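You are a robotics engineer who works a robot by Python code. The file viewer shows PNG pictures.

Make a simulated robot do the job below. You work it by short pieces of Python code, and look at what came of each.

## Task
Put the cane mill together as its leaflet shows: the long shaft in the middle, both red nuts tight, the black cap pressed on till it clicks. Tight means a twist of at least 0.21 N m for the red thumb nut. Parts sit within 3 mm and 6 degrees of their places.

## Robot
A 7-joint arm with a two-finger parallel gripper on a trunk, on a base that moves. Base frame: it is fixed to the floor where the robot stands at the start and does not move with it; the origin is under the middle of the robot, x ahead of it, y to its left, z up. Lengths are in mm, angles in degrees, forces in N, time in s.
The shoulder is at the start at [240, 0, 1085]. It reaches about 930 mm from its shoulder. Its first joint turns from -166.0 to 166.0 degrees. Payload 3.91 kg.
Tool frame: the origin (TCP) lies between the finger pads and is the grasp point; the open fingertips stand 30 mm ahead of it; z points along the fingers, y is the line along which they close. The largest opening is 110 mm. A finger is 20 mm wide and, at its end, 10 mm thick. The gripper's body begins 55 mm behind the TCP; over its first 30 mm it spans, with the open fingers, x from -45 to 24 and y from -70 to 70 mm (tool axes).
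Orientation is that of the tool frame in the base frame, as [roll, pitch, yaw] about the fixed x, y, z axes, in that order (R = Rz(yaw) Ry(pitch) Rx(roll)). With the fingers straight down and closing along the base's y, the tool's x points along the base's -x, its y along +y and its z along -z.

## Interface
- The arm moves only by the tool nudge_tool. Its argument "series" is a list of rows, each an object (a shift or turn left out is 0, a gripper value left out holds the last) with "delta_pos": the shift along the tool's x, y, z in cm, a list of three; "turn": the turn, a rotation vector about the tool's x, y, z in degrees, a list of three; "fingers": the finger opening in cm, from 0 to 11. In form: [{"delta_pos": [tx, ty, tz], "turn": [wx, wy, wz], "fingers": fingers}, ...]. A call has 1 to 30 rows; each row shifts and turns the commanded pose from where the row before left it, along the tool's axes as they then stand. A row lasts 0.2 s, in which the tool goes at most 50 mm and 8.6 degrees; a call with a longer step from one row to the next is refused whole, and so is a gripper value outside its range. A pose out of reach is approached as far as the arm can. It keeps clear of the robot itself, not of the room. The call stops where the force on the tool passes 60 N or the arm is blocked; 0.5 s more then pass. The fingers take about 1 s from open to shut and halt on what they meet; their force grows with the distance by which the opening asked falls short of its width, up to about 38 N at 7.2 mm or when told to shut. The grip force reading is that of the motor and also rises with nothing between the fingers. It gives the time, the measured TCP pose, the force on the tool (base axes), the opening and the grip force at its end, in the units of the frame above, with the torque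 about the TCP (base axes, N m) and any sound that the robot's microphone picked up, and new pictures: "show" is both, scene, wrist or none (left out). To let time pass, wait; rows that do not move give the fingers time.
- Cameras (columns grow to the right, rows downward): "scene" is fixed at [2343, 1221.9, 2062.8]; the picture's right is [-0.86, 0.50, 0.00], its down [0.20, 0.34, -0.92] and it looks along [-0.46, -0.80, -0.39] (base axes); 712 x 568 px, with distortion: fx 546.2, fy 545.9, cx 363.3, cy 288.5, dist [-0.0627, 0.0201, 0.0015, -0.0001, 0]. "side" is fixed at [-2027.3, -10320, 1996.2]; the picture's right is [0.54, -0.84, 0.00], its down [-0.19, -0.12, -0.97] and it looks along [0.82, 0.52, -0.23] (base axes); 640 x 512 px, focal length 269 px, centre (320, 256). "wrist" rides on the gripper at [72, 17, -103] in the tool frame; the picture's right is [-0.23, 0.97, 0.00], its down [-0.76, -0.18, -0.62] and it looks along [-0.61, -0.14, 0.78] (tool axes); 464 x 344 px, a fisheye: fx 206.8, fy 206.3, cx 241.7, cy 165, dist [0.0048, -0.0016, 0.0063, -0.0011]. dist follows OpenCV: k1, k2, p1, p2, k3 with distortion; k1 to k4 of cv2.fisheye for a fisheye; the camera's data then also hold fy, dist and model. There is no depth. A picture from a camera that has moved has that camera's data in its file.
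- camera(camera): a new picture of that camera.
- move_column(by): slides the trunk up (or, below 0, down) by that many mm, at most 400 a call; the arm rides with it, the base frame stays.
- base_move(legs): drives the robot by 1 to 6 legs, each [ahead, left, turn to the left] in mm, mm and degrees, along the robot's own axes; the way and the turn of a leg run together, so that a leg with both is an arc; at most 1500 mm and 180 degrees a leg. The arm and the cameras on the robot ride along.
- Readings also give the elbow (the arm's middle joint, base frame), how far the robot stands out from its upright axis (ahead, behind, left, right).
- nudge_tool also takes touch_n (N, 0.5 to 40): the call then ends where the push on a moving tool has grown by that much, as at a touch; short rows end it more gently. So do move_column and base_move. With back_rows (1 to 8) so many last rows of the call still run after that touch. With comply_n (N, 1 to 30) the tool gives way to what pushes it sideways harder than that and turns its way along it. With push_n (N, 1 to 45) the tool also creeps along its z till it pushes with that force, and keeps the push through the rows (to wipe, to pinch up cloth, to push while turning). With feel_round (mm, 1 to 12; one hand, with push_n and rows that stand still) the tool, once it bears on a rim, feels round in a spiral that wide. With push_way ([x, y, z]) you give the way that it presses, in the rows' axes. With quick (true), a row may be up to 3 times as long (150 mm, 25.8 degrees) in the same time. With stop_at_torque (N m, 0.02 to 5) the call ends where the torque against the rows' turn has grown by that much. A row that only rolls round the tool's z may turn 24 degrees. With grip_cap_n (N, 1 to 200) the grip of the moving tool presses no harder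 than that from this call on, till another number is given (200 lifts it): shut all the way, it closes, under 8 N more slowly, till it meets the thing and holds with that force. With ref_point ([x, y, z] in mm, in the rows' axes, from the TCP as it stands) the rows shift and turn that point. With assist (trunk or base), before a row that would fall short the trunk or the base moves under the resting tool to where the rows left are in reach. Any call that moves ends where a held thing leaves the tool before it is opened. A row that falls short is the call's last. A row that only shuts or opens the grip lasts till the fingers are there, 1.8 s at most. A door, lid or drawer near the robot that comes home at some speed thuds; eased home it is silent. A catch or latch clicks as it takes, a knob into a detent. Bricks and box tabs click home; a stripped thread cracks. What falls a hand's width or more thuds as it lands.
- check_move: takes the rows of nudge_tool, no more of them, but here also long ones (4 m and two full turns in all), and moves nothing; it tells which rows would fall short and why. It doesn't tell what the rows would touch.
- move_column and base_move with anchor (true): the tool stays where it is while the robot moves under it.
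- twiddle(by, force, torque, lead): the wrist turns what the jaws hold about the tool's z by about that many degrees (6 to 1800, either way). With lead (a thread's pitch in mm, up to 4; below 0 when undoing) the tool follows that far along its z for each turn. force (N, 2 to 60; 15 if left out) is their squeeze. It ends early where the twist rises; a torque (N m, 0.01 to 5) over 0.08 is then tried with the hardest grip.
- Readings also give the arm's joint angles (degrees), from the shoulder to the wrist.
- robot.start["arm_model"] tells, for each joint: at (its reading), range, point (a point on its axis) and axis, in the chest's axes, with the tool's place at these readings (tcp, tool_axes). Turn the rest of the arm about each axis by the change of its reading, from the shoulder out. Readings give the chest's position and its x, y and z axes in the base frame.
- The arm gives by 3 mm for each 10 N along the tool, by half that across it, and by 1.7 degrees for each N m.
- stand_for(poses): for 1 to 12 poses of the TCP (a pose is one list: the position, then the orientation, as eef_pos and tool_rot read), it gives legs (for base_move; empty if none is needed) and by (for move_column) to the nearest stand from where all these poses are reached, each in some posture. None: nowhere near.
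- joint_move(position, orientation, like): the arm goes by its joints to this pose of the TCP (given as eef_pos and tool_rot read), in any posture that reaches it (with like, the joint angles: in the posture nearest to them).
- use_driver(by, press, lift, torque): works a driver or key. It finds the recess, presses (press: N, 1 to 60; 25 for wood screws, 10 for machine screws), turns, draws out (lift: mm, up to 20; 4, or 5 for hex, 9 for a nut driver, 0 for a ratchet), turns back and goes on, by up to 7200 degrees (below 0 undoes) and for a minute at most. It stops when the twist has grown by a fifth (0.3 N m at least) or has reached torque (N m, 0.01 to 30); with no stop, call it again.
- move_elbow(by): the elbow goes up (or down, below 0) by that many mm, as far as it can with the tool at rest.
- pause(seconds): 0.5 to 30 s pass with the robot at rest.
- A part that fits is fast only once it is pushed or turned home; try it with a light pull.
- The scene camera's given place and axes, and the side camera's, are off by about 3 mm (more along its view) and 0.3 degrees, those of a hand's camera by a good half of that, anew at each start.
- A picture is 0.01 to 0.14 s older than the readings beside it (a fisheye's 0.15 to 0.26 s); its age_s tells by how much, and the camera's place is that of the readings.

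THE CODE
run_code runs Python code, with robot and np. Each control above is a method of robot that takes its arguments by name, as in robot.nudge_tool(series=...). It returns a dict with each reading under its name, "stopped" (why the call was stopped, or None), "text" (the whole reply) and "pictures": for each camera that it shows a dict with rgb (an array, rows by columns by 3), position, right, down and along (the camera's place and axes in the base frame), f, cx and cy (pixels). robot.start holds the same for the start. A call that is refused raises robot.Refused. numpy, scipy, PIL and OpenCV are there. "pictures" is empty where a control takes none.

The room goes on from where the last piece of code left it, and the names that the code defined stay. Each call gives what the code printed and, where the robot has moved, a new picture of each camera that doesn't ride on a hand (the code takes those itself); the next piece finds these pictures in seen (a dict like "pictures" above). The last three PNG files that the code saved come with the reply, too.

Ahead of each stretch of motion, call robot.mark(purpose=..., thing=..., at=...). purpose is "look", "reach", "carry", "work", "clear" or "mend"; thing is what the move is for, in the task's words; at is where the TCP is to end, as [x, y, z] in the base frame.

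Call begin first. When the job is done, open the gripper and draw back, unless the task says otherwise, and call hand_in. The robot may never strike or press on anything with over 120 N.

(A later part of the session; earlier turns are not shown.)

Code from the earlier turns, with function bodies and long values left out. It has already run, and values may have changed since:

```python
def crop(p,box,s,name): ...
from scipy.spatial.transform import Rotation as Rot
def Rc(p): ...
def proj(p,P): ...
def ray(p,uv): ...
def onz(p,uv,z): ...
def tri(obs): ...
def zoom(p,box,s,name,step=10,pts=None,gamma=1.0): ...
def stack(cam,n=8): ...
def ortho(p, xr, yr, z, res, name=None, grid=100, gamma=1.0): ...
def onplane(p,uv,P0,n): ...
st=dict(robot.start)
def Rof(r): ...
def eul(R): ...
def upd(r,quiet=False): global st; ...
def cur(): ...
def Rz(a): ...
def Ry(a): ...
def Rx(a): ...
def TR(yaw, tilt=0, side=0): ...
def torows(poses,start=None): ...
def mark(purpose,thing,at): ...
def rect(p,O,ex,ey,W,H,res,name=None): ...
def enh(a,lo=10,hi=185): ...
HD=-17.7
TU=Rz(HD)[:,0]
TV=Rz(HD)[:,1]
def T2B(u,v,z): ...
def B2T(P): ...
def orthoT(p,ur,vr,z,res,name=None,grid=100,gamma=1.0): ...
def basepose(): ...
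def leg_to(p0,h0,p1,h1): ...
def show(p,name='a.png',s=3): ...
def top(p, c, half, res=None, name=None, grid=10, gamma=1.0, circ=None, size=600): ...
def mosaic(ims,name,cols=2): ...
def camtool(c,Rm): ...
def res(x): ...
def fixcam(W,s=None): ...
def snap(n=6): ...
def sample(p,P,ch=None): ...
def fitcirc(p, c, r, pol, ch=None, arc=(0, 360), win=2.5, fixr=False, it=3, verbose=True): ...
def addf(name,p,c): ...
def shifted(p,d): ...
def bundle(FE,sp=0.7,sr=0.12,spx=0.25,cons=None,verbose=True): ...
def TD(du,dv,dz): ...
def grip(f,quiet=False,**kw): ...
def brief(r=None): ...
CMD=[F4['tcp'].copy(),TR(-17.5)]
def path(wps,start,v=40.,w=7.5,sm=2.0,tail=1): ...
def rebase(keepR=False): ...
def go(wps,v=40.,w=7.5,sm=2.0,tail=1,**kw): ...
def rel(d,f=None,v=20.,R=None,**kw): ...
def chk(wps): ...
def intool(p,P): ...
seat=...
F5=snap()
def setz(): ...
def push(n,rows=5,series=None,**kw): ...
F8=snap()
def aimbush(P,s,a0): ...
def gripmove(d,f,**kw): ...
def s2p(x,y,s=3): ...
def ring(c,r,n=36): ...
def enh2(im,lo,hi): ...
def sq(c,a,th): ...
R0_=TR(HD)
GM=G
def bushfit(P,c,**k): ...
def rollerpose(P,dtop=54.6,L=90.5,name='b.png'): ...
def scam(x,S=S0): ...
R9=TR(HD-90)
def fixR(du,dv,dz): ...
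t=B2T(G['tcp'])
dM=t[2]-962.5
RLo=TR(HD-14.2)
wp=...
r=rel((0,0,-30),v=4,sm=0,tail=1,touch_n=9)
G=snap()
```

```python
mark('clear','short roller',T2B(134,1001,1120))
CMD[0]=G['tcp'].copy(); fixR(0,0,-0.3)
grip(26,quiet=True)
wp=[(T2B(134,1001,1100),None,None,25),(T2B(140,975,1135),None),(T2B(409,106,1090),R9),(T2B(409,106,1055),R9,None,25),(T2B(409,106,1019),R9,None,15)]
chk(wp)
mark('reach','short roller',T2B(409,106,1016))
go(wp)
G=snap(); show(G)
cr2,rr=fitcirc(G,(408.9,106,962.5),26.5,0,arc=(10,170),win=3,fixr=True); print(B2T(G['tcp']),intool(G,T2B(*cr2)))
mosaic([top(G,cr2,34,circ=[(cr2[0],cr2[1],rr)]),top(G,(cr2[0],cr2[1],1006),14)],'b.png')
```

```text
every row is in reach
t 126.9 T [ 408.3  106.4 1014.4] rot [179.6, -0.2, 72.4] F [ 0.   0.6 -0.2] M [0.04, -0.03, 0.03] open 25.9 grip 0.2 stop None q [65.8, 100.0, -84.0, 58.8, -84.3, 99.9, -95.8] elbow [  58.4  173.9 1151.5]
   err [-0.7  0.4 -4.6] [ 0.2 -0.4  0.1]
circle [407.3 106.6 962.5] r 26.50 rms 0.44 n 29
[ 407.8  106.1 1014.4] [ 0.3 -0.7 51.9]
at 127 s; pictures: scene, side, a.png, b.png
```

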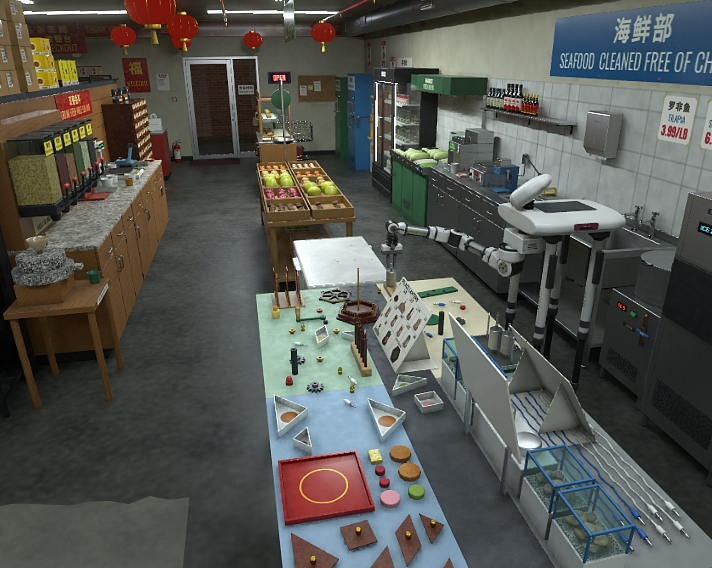

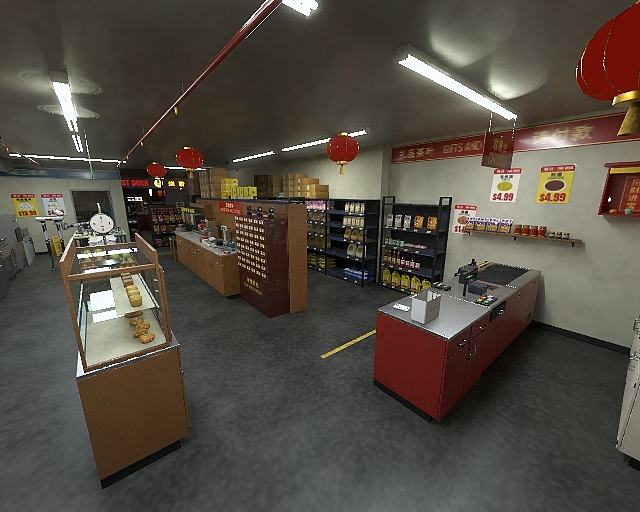

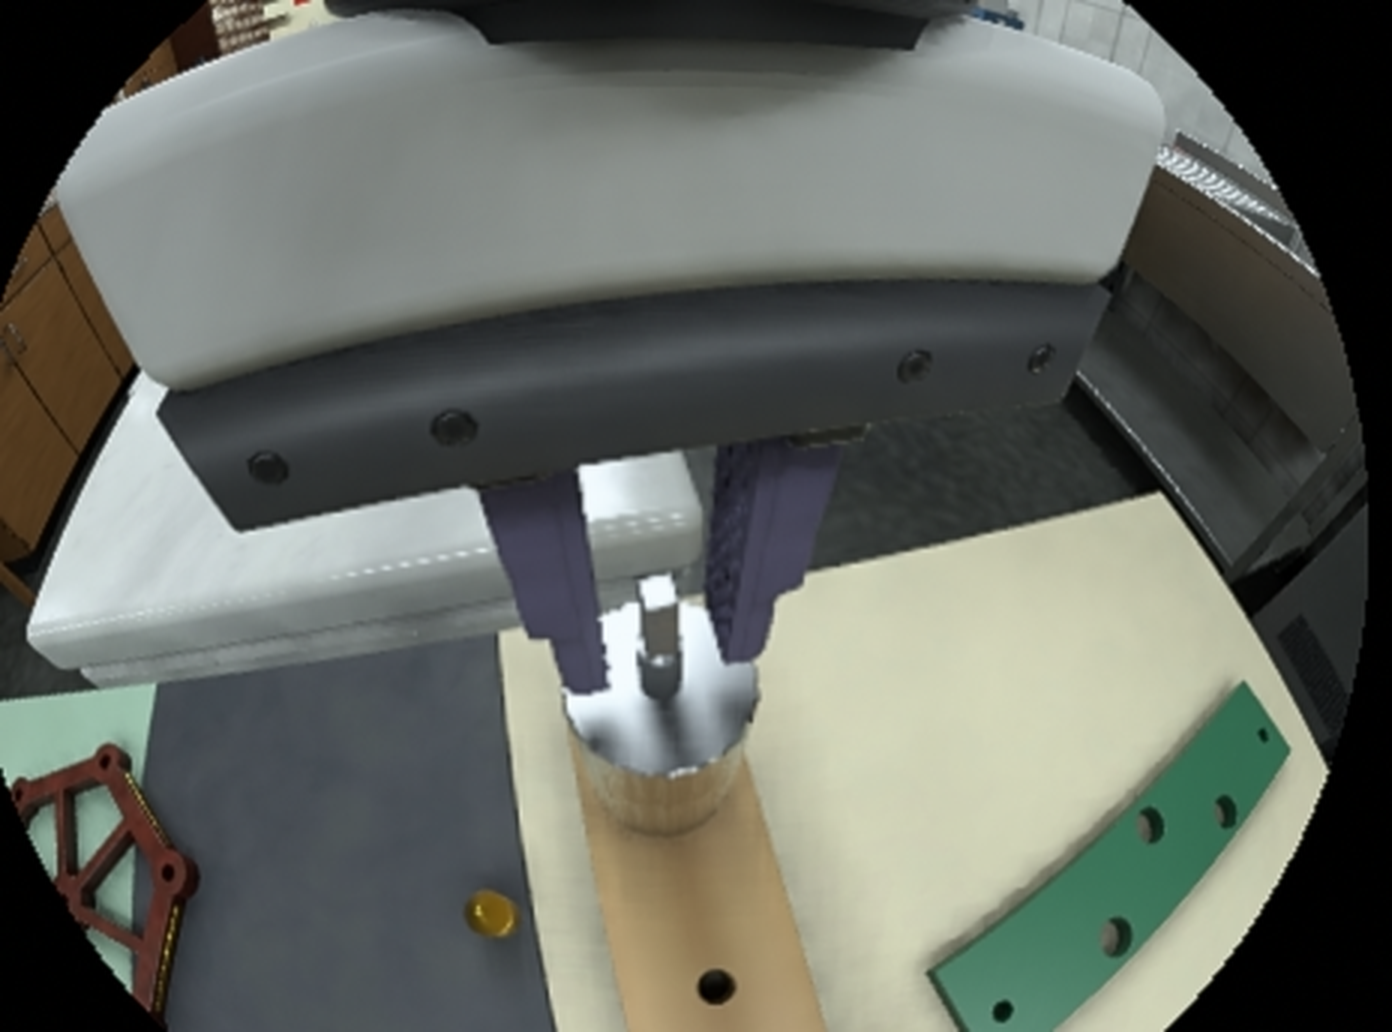

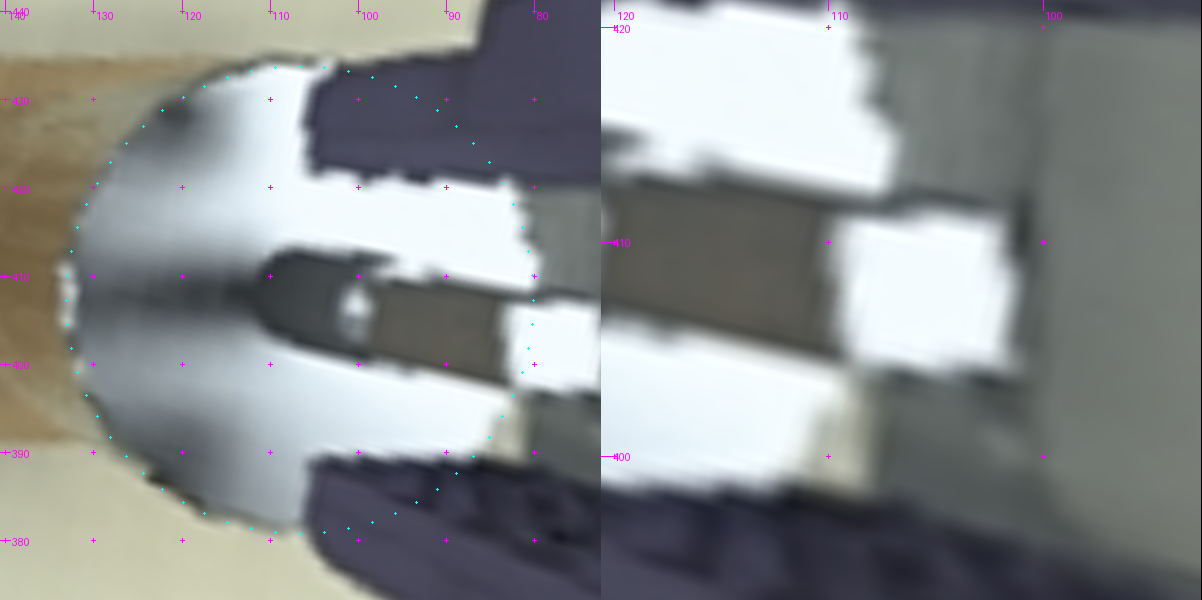

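```python
GRR=G
CMD[0]=G['tcp'].copy()
gripmove((-0.4,0,1.6),0)
G=snap(); GRR2=G; t=B2T(G['tcp']); dM=t[2]-962.5; print(t); rollerpose(G,dM,name=None)
RRo=TR(HD-13.8)
wp=[(CMD[0]+[0,0,36],R9,None,9),(T2B(400,126,1100),None),(T2B(235,520,1112),TR(HD-55)),(T2B(58,790,1108),TR(HD-25)),(T2B(66,885,1095),RRo),(T2B(132,896,1076),RRo,None,15)]
chk(wp)
mark('carry','short roller',T2B(135.7,897.6,1043))
go(wp,v=32,sm=3)
G=snap(); show(G); ct,cb=rollerpose(G,dM); fitcirc(G,(78,949,896),11.4,1)
```

```text
t 128.4 T [ 407.2  105.7 1015.3] rot [179.7, -0.2, 72.5] F [1.1 0.  0.6] M [0.01, 0.06, 0.0] open 7.9 grip 38.2 stop None q [65.9, 100.1, -83.9, 58.9, -84.2, 100.1, -95.7] elbow [  58.3  173.8 1154.1]
[ 407.8  105.4 1015.9]
roller top [407.4 104.9 962.5] in tool [-0.8 -0.6 53.4] bottom [407.9 105.  872. ] in tool [ -1.   -0.5 143.9]
every row is in reach
t 137.7 T [ 132.5  895.3 1078.2] rot [179.8, 0.1, 148.4] F [-0.5  0.3 -8.6] M [-0.01, -0.01, -0.02] open 7.9 grip 38.0 stop None q [-4.8, 110.4, -77.5, 99.2, -67.9, 98.1, -58.0] elbow [ 212.2  545.9 1218.4]
   err [ 0.5 -0.7  2.2] [ 0.2 -0.1 -0.1]
roller top [ 133.1  894.7 1024.2] in tool [-0.5 -0.1 53.4] bottom [133.5 894.9 933.7] in tool [ -0.8  -0.1 143.9]
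circle [ 78.5 949.1 896. ] r 11.83 rms 0.15 n 57
at 138 s; pictures: scene, side, a.png, b.png
```

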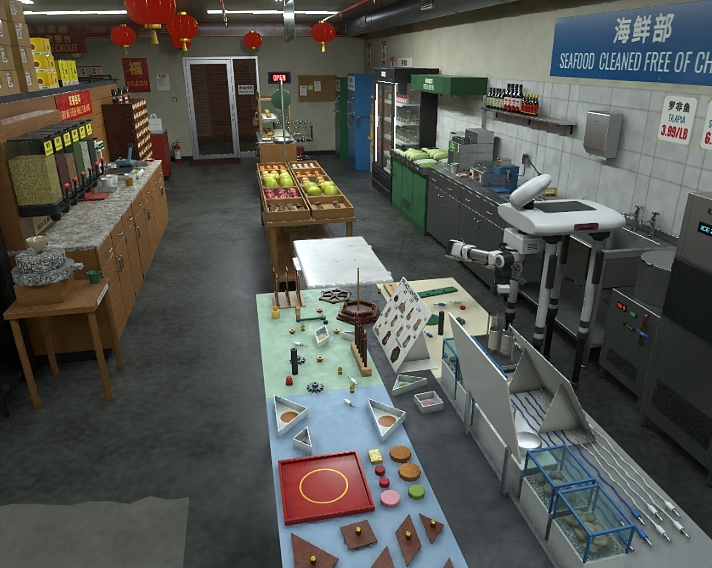

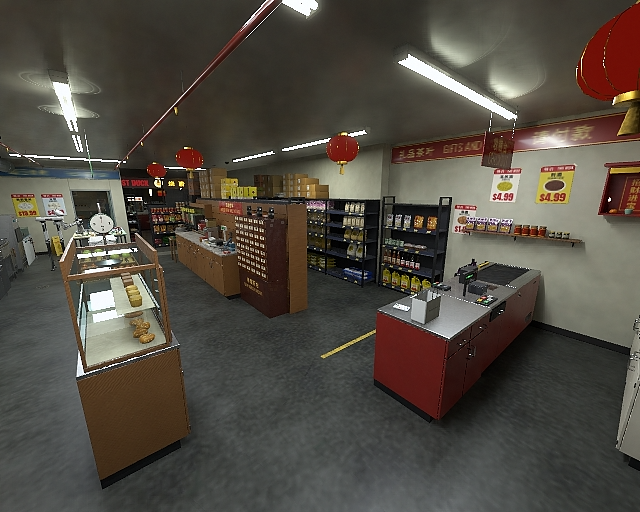

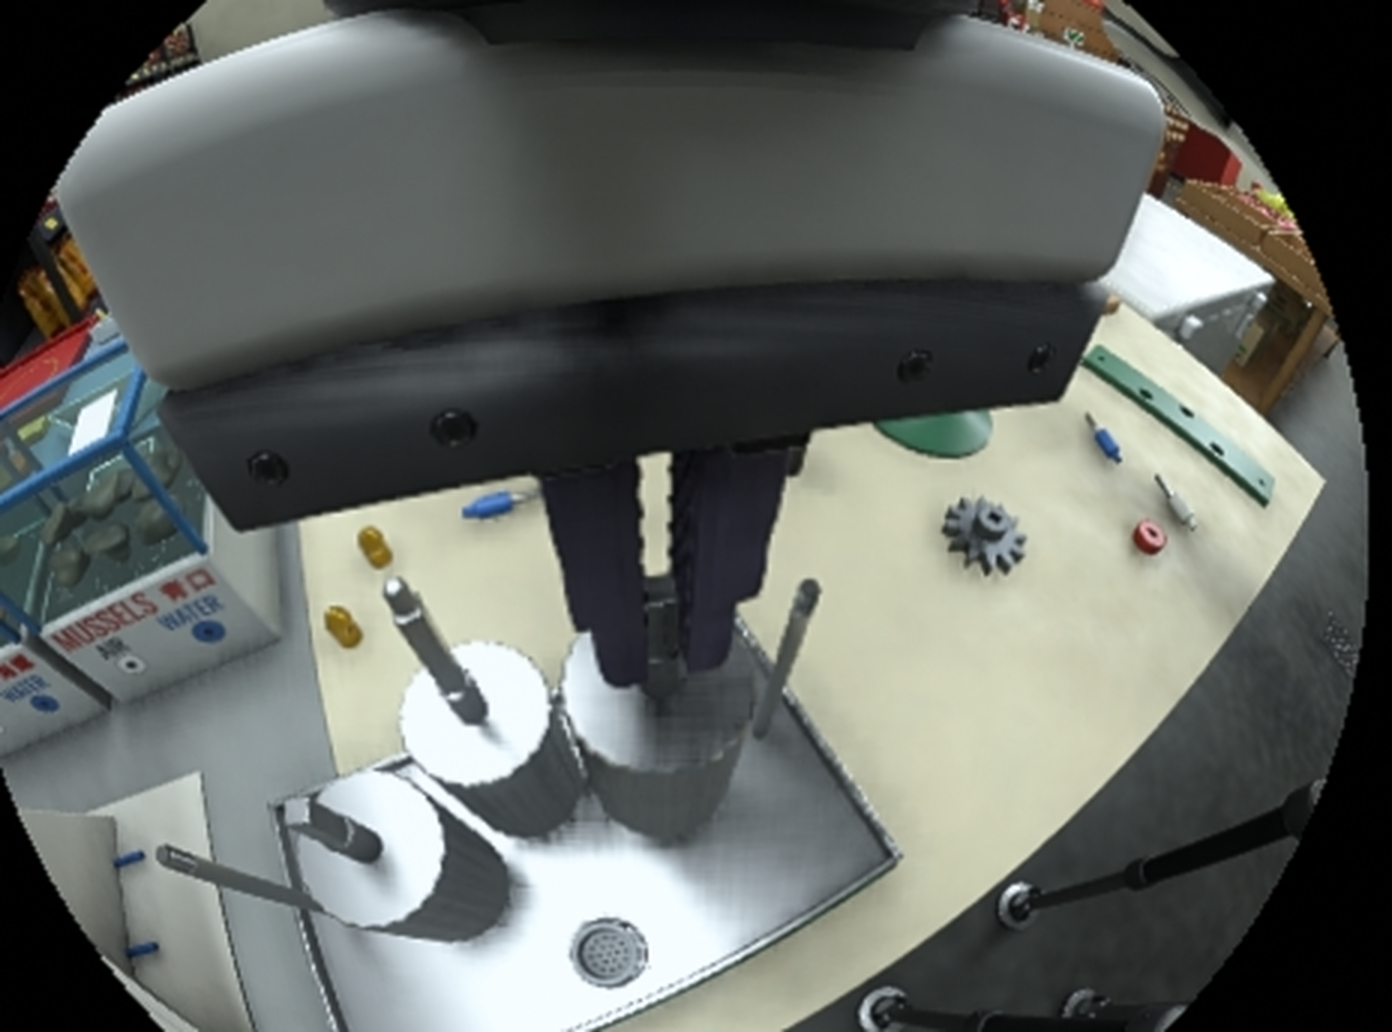

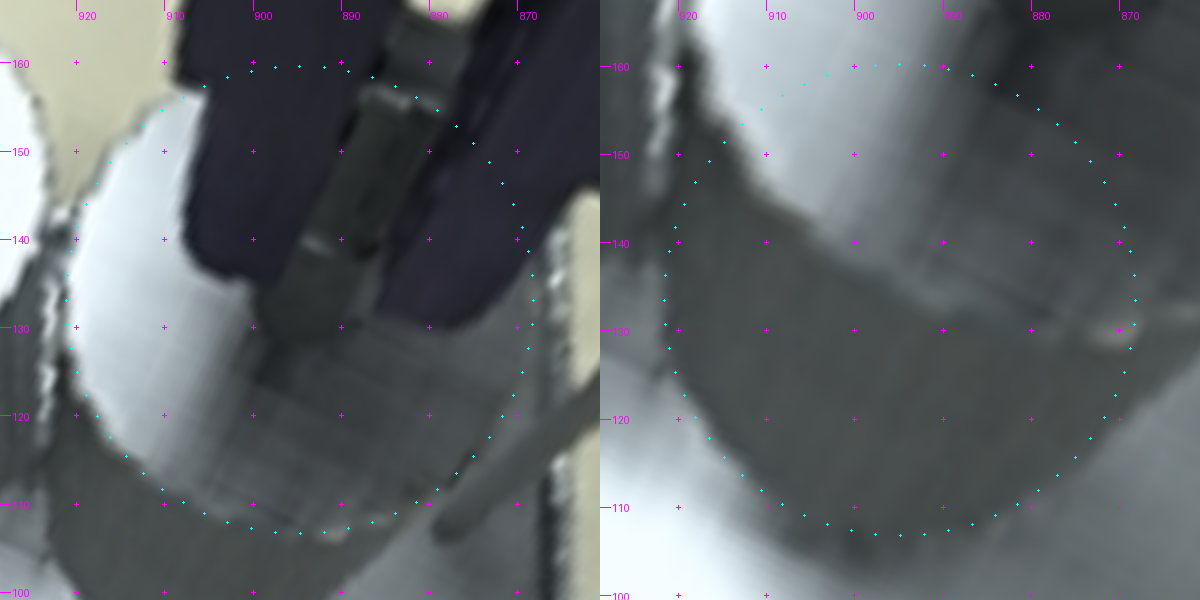

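```python
GRH=G
fitcirc(G,(165.5,950,989),26.5,-1,win=2,fixr=True); fitcirc(G,(134.7,1001.4,989),26.5,-1,win=2,fixr=True)
rel((2.4,2.4,-12),v=6,sm=1,tail=0)
r=rel((0,0,-32),v=4,sm=0,tail=1,touch_n=9)
if r['stopped']: setz()
G=snap(); print(B2T(G['tcp'])); show(G); ct,cb=rollerpose(G,dM,name=None)
```

```text
circle [165.1 949.4 989. ] r 26.50 rms 0.24 n 59
circle [132.8 999.2 989. ] r 26.50 rms 0.25 n 63
t 138.7 T [ 136.7  898.1 1068. ] rot [179.8, 0.0, 148.3] F [ 0.7  0.8 -8.7] M [-0.01, 0.01, -0.01] open 7.9 grip 37.9 stop None q [-5.0, 109.5, -78.7, 99.3, -68.9, 97.2, -58.2] elbow [ 211.8  549.  1210. ]
   err [ 2.3 -0.3  4. ] [ 0.2 -0.  -0.2]
  >> stopped in row 9: the force on the tool changed by as much as was asked; the commanded pose now lies on the row's line, as far along as the tool got
STOPPED stopped in row 9: the force on the tool changed by as much as was asked; the commanded pose now lies on the row's line, as far along as the tool got
t 141.1 T [ 136.   897.  1041.9] rot [179.8, 0.0, 148.3] F [-0.7 -0.8 -4.7] M [-0.01, 0.07, -0.02] open 7.9 grip 38.2 stop stopped in row 9: the force on the tool changed by as much as was asked; the commanded pose now lies on the row's line, as far along as the tool got q [-4.9, 107.8, -80.6, 101.0, -70.8, 95.2, -57.6] elbow [ 215.2  547.6 1203.2]
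   err [ 1.6 -1.4  9.9] [ 0.2 -0.  -0.2]
[ 135.3  897.5 1041.7]
roller top [135.9 897.6 988.3] in tool [-0.6  0.  53.4] bottom [136.4 897.9 897.8] in tool [ -1.1   0.  143.9]
at 141 s; pictures: scene, side, a.png
```

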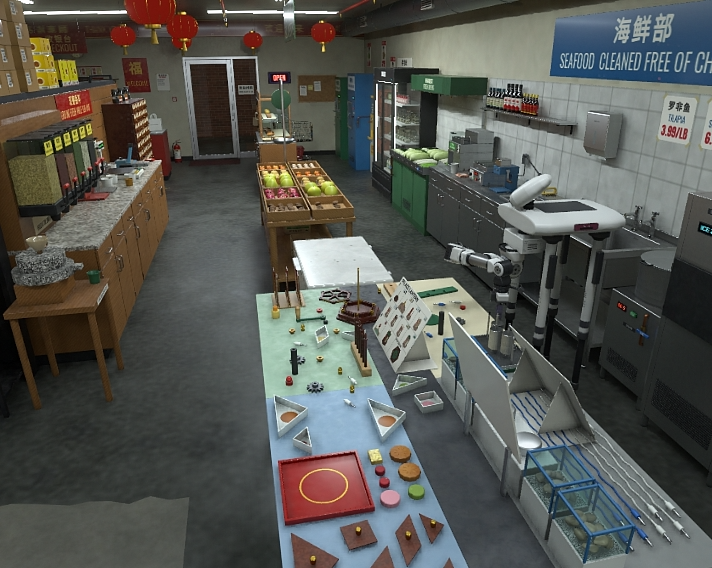

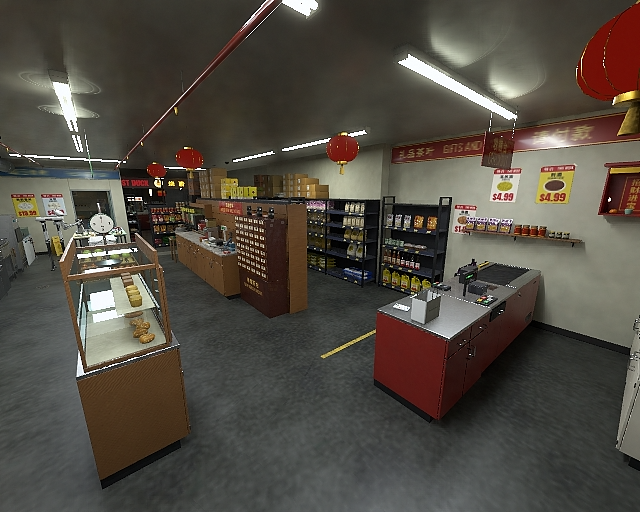

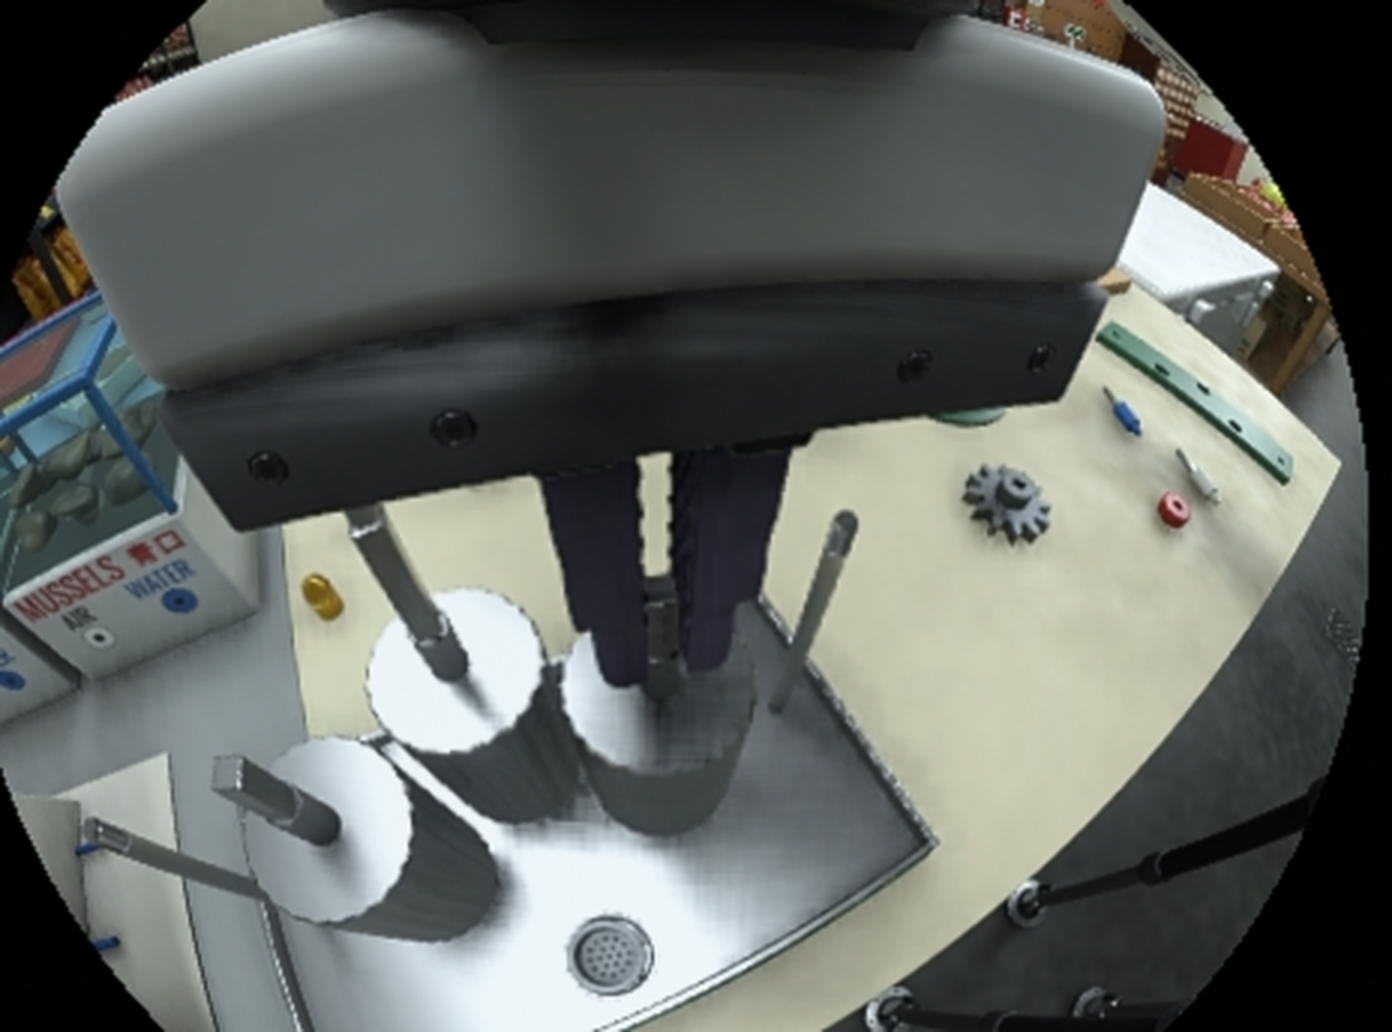

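```python
GRF=G
mark('clear','short roller',T2B(136,897,1100))
CMD[0]=G['tcp'].copy()
grip(26,quiet=True)
wp=[(T2B(135.5,897.5,1085),None,None,25),(T2B(160,850,1100),None),(T2B(325,693,1075),R0_,44),(T2B(325,693,1020),R0_,None,20)]
chk(wp)
mark('reach','spacer',T2B(325,693,968))
go(wp)
G=snap(); GP=G; show(G)
mosaic([top(G,(325,693,962.7),25,gamma=0.5),top(G,(325,693,848),25,gamma=0.6)],'b.png')
```

```text
every row is in reach
t 145.6 T [ 325.6  694.6 1017.7] rot [179.7, 0.0, 162.3] F [-0.7  0.2 -0.6] M [0.0, 0.0, 0.01] open 43.8 grip 0.0 stop None q [26.8, 100.7, -78.7, 101.2, -77.1, 98.5, -103.3] elbow [ 211.8  355.3 1160.8]
   err [ 0.6  1.6 -2.3] [ 0.3  0.  -0. ]
at 146 s; pictures: scene, side, a.png, b.png
```

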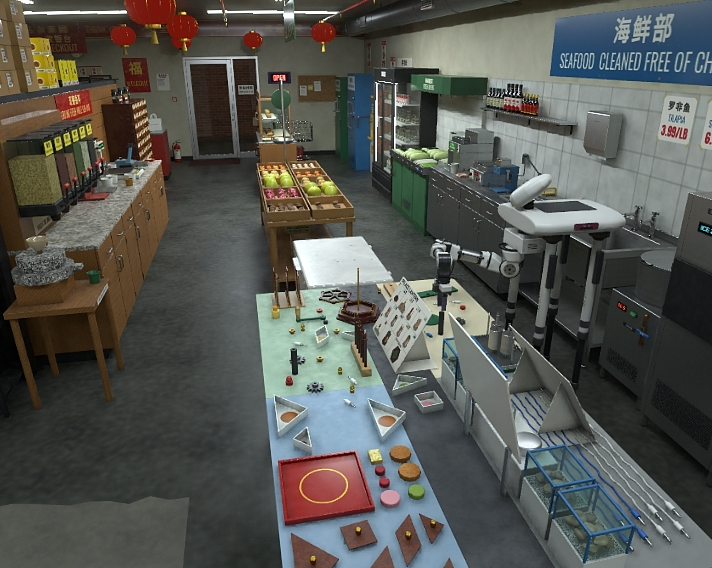

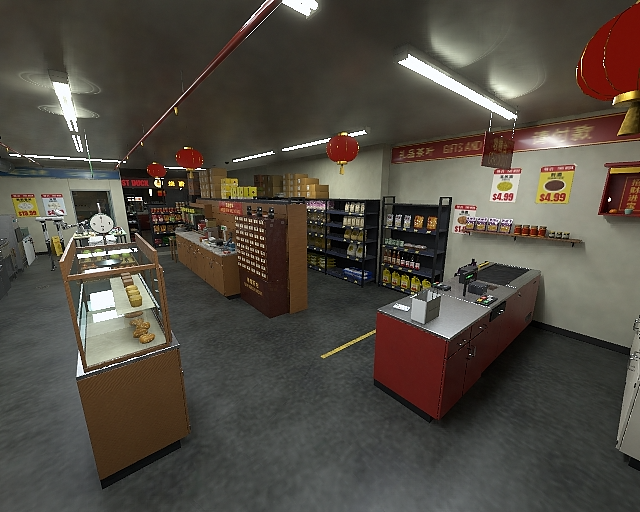

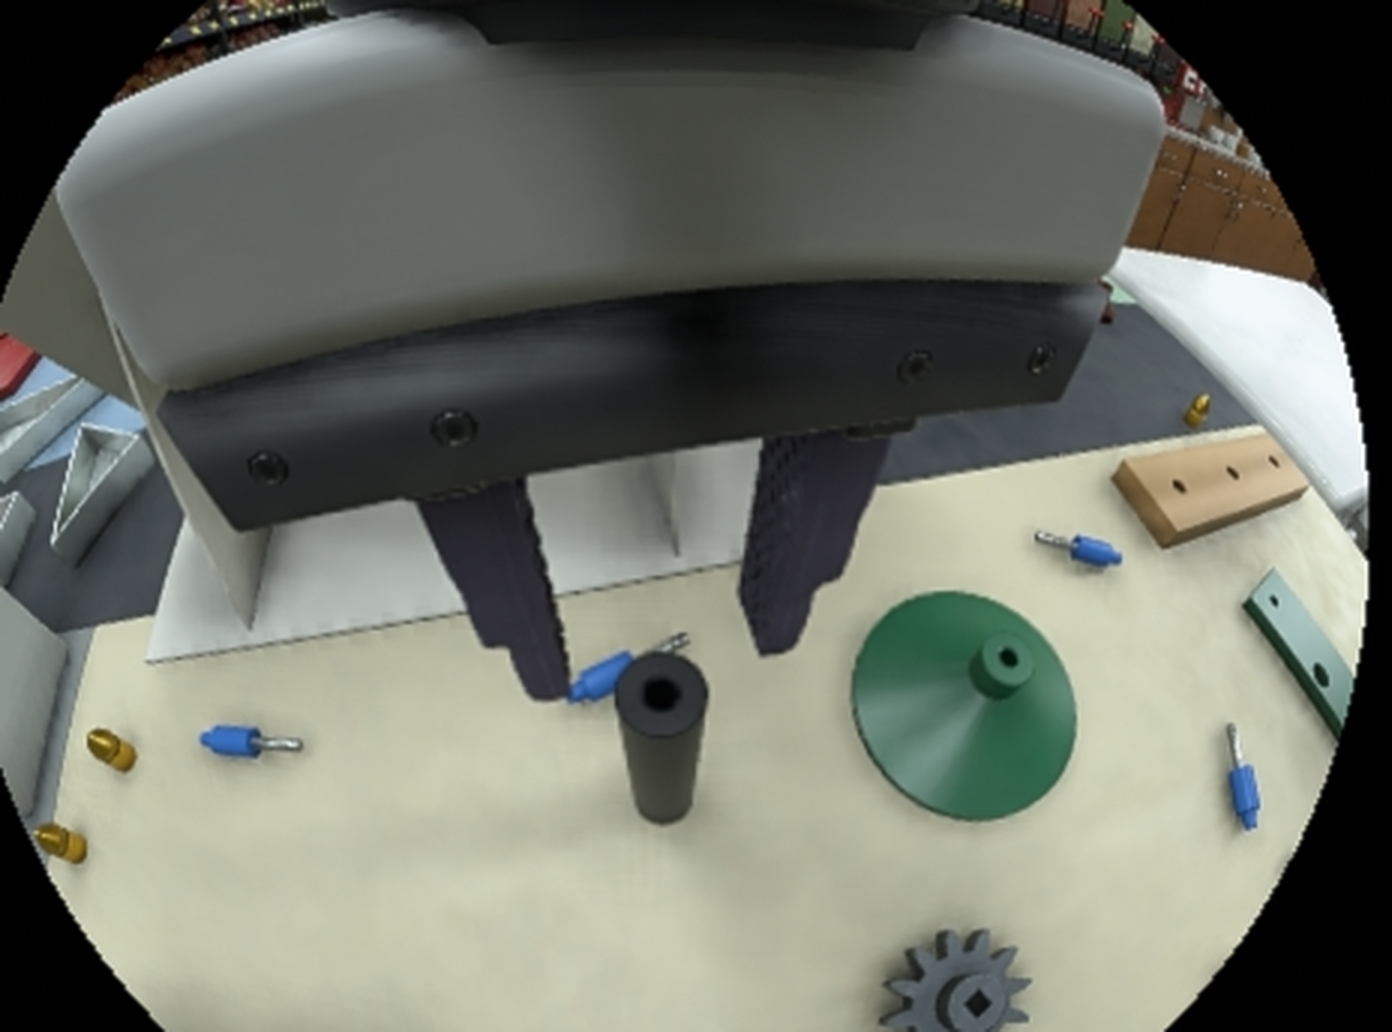

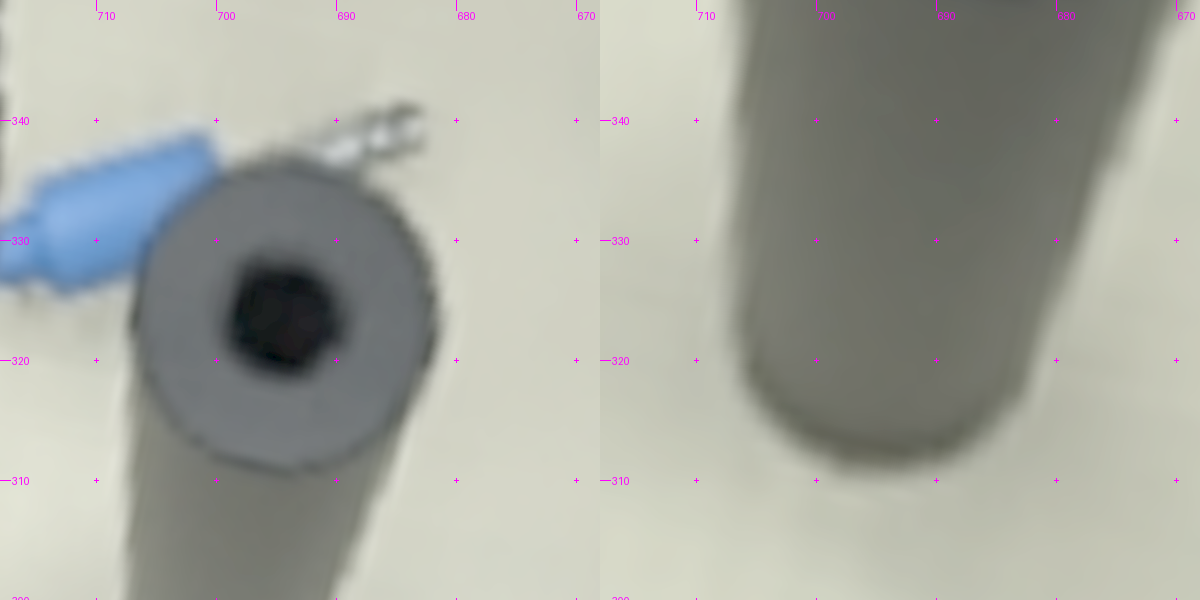

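```python
c1,r1=fitcirc(GP,(323.6,694.3,962.7),12.6,1,arc=(-110,110)); c2,r2=fitcirc(GP,(323,694.2,848),12.2,1,arc=(100,250)); c3,r3=fitcirc(GP,(323.6,694.3,962.7),4.8,1)
CMD[0]=CMD[0]+(GP['tcp']-CMD[0])*0.7
go([(T2B(323,694.3,969),None)],v=16)
G=snap(); GP2=G; show(G)
c4,r4=fitcirc(G,c1,12.6,1,arc=(-100,100),win=4); c5,r5=fitcirc(G,c2,12.2,1,arc=(100,250)); print(B2T(G['tcp']))
X,e=tri([(GP,proj(GP,T2B(*c1))[0]),(G,proj(G,T2B(*c4))[0])]); print(B2T(X),e)
```

```text
circle [324.  694.4 962.7] r 13.12 rms 0.15 n 44
circle [323.4 694.2 848. ] r 12.86 rms 0.12 n 30
circle [323.3 694.4 962.7] r 4.98 rms 0.35 n 72
t 147.3 T [322.8 693.  968.1] rot [179.7, 0.0, 162.3] F [-0.1  0.1 -0.3] M [0.0, 0.01, 0.01] open 43.8 grip 0.2 stop None q [27.7, 97.2, -82.8, 104.3, -81.1, 94.8, -102.3] elbow [ 210.5  349.6 1136.3]
   err [-0.2 -1.3 -0.9] [ 0.3  0.  -0. ]
circle [323.9 692.3 962.7] r 13.12 rms 0.10 n 40
circle [322.2 692.5 848. ] r 12.75 rms 0.08 n 30
[322.4 692.  968.9]
[323.3 693.4 963.8] [array([-1.3,  0.1]), array([ 1.7, -0.1])]
at 147 s; pictures: scene, side, a.png
```

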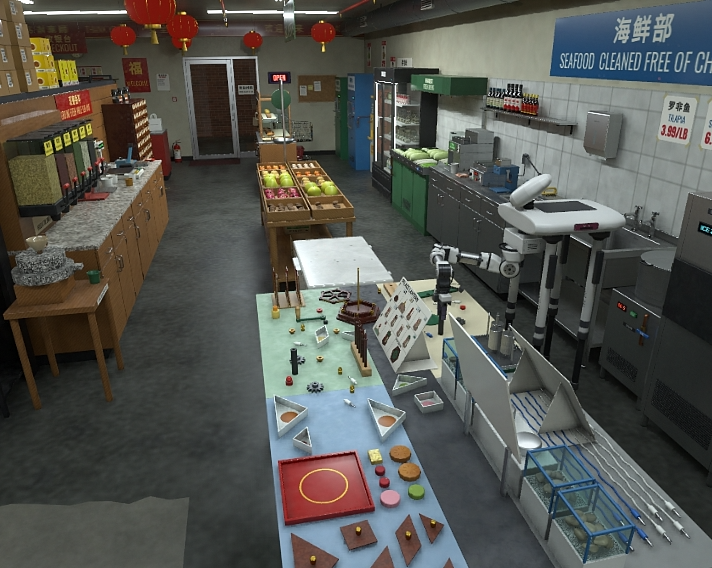

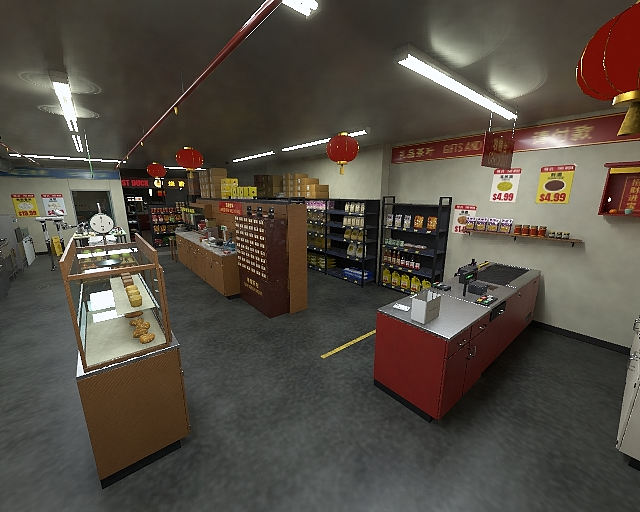

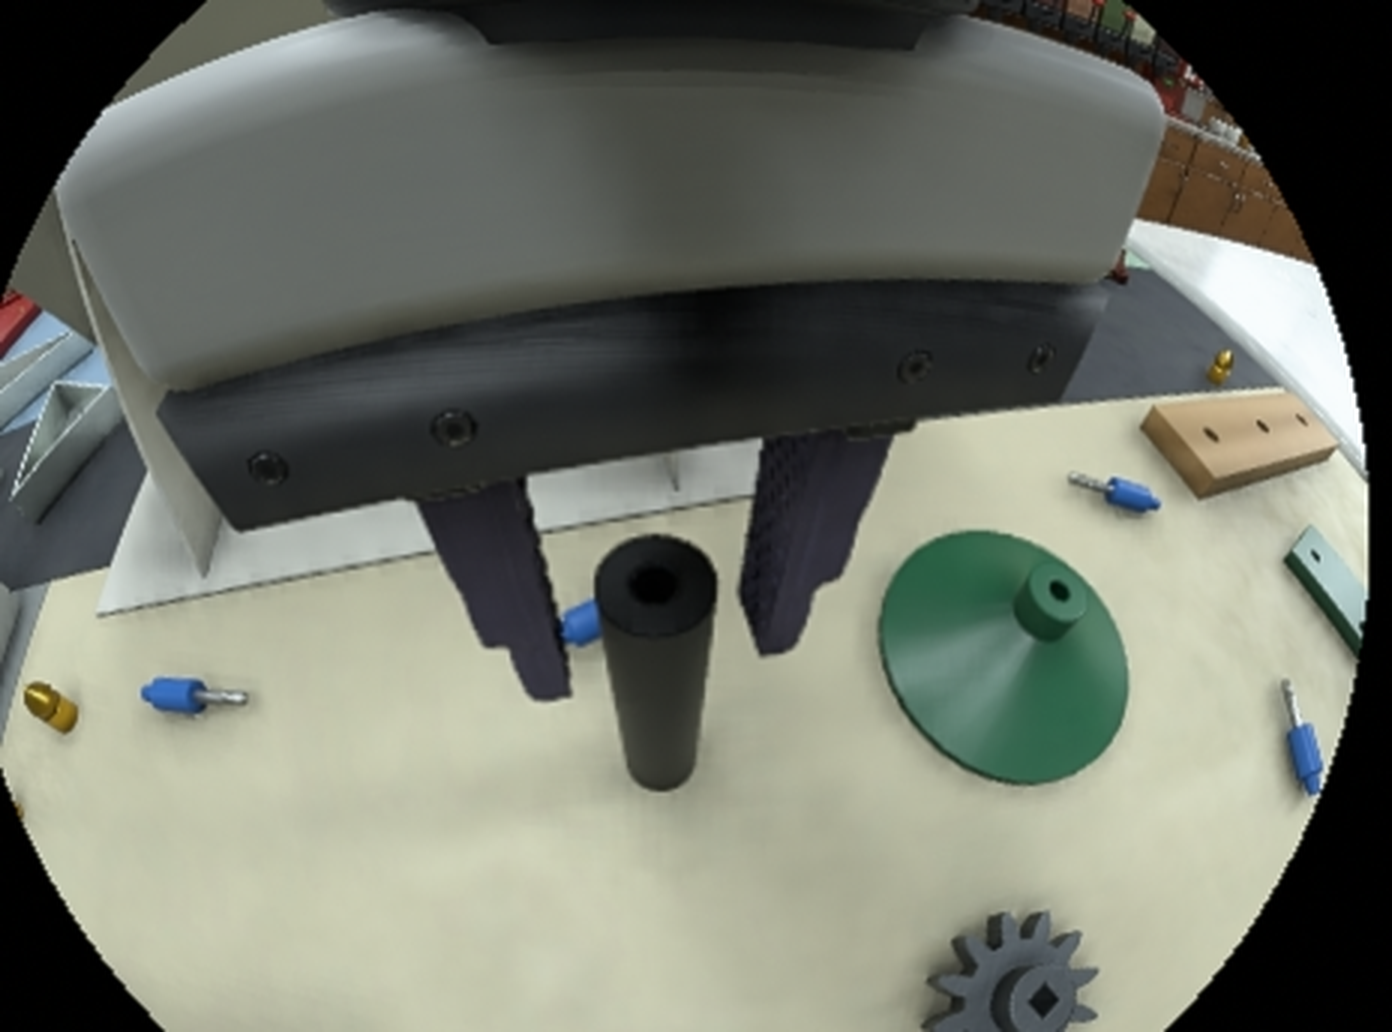

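```python
grip(15,quiet=True)
G=snap(); t=B2T(G['tcp']); dS=t[2]-848
def spacerpose(P,dS,L=116.3,name='b.png'):
    t=B2T(P['tcp']); cam=B2T(P['position']); a0=np.degrees(np.arctan2(cam[1]-t[1],cam[0]-t[0]))
    ax=B2T(P['tcp']+P['R']@np.array([0,0,dS-L])); bx=B2T(P['tcp']+P['R']@np.array([0,0,dS]))
    ct,_=fitcirc(P,ax,12.9,1,arc=(a0+130,a0+230),win=2.5,fixr=True,verbose=False)
    cb,_=fitcirc(P,bx,12.75,1,arc=(a0-70,a0+70),win=3,fixr=True,verbose=False)
    print('spacer top',np.round(ct,1),'in tool',np.round(intool(P,T2B(*ct)),1),'bottom',np.round(cb,1),'in tool',np.round(intool(P,T2B(*cb)),1))
    return ct,cb
spacerpose(G,dS); print(st['opening'])
wp=[(CMD[0]+[0,0,60],None,None,25),(T2B(240,760,1165),None),(T2B(147,832.8,1180),None),(T2B(147,832.8,1172),None,None,8)]
chk(wp)
mark('carry','spacer',T2B(146.6,832.8,995))
go(wp,v=35)
G=snap(); GP3=G; show(G); ct,cb=spacerpose(G,dS)
mosaic([top(G,cb,25,circ=[(cb[0],cb[1],12.75)],gamma=0.6),top(G,(146.6,832.8,1010.3),15,gamma=0.6)],'b.png')
```

```text
spacer top [323.5 691.9 964.3] in tool [-1.1 -0.1  4.5] bottom [322.8 692.4 848. ] in tool [ -0.5  -0.1 120.8]
24.4
every row is in reach
t 151.6 T [ 147.9  832.7 1172.4] rot [179.7, 0.0, 162.3] F [-0.2 -1.2  0. ] M [0.0, 0.03, 0.01] open 24.4 grip 35.6 stop None q [5.1, 118.6, -68.9, 97.7, -57.8, 104.1, -77.6] elbow [ 190.4  487.6 1271.9]
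   err [ 0.9 -0.1  0.4] [ 0.3  0.  -0. ]
spacer top [ 148.2  832.3 1167.9] in tool [-1.2 -0.1  4.5] bottom [ 147.5  832.7 1051.6] in tool [ -0.5  -0.4 120.8]
at 152 s; pictures: scene, side, a.png, b.png
```

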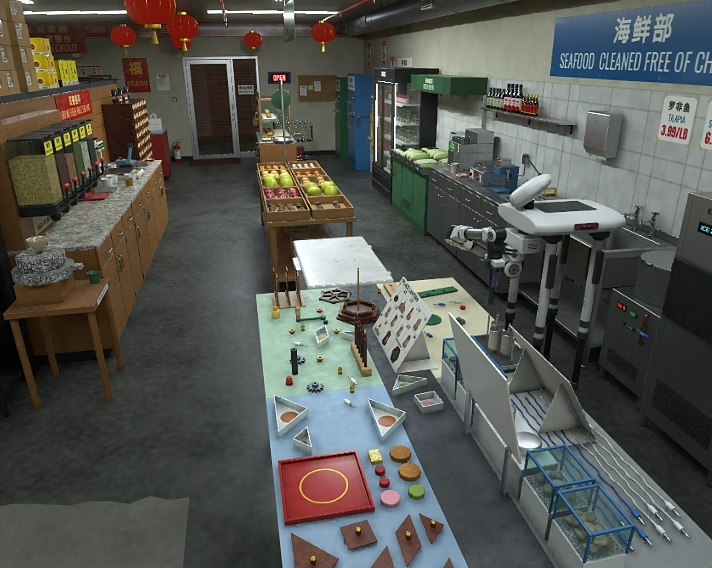

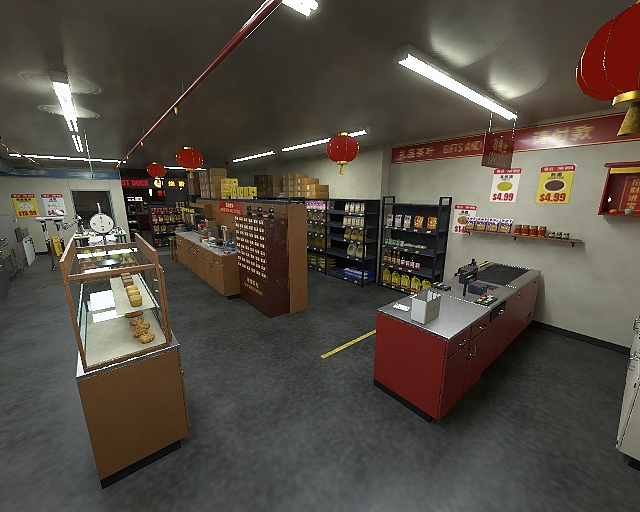

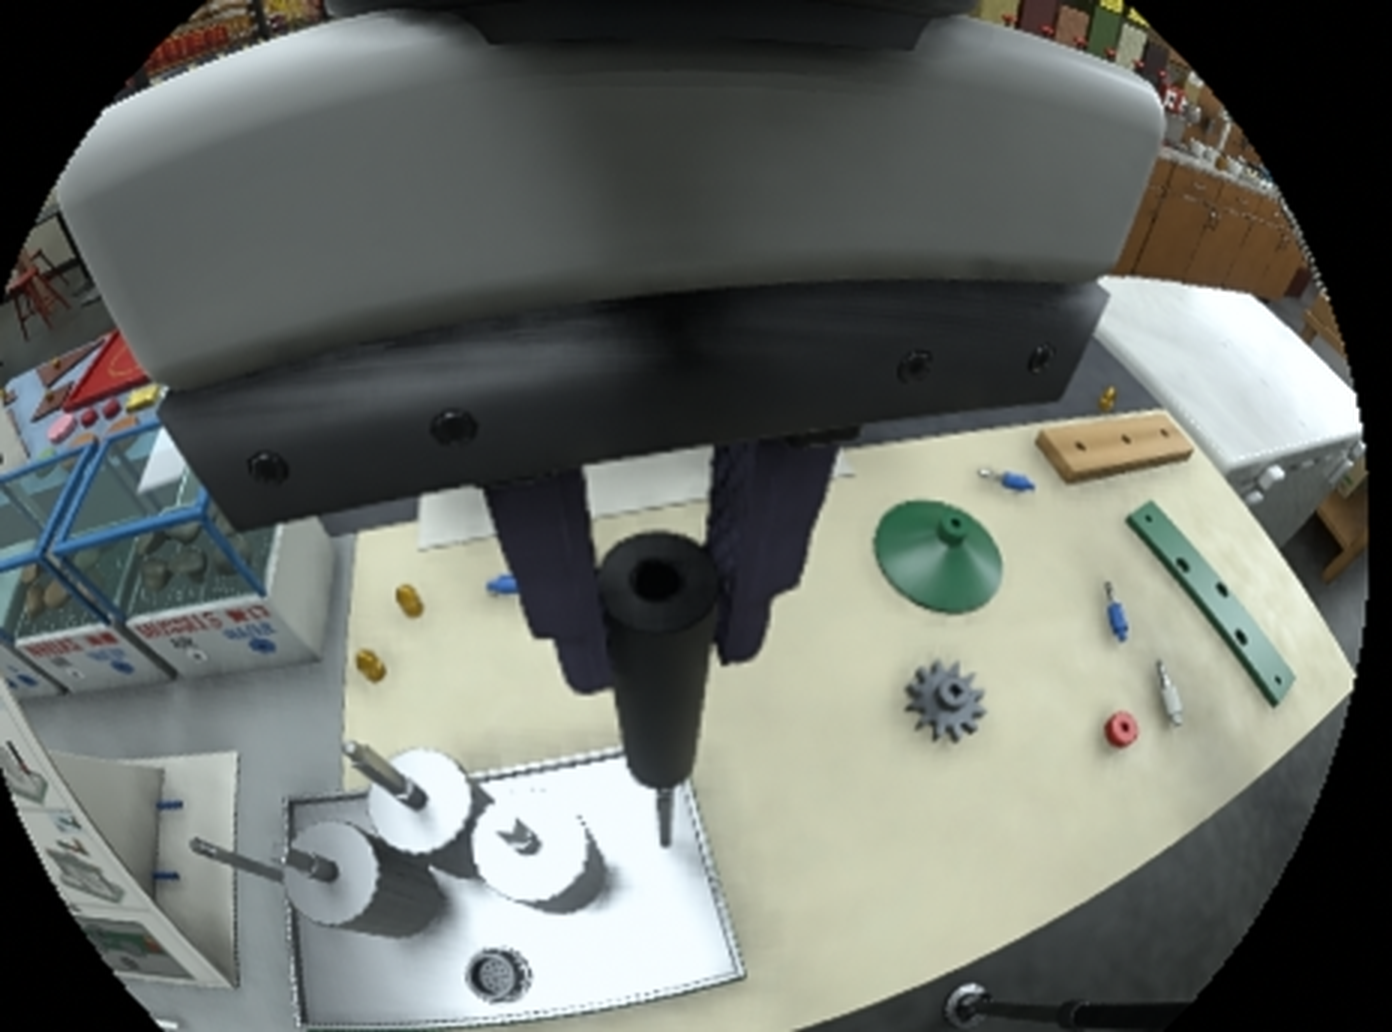

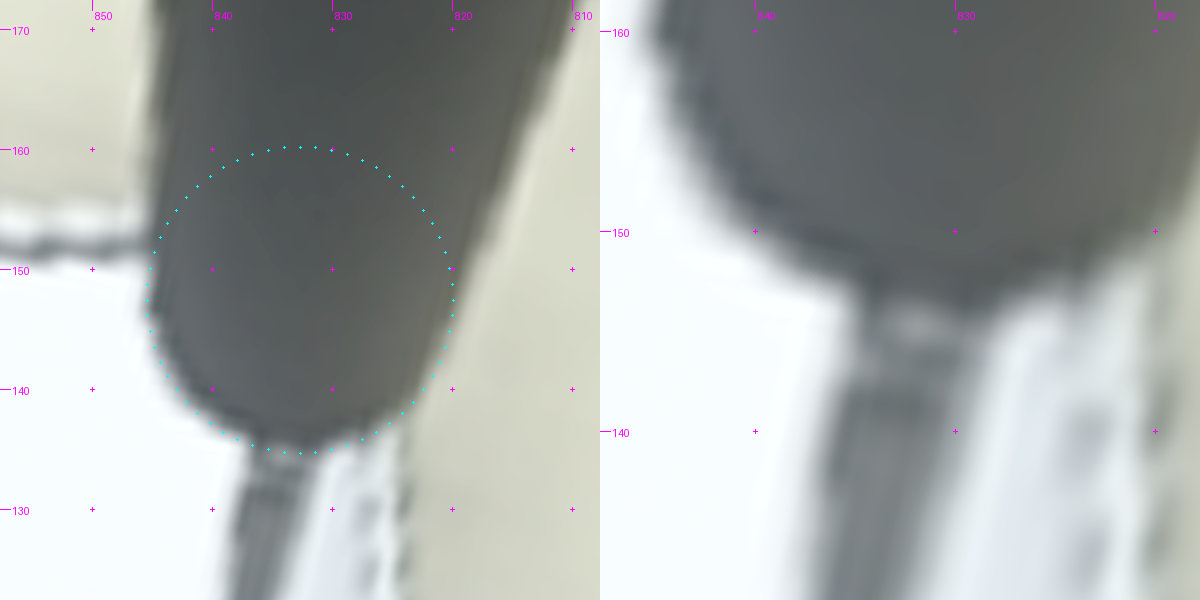

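```python
ims=[]
for P in (F5,F8,GM,GRF): ims.append(top(P,(146.3,832.6,1010.3),10,size=300,grid=5))
for P in (GM,GRF,GRH,GP3): ims.append(top(P,(144.1,1066.4,1010.3),10,size=300,grid=5))
for P in (F5,GM,GRF,GP3): ims.append(top(P,(146.3,832.6,874),10,size=300,grid=5))
for P in (GM,GRF,GRH,GP3): ims.append(top(P,(78.3,949.2,896),18,size=300,grid=5))
mosaic(ims,'a.png',4)
for P in (GM,GRF,GRH,GP3): fitcirc(P,(78.3,949.2,896),11.6,1)
```

```text
circle [ 79.3 950.2 896. ] r 11.89 rms 0.10 n 68
circle [ 78.4 949.4 896. ] r 11.97 rms 0.10 n 56
circle [ 78.5 949.1 896. ] r 11.83 rms 0.15 n 57
circle [ 78.8 949.8 896. ] r 11.64 rms 0.25 n 63
at 152 s; pictures: a.png
```

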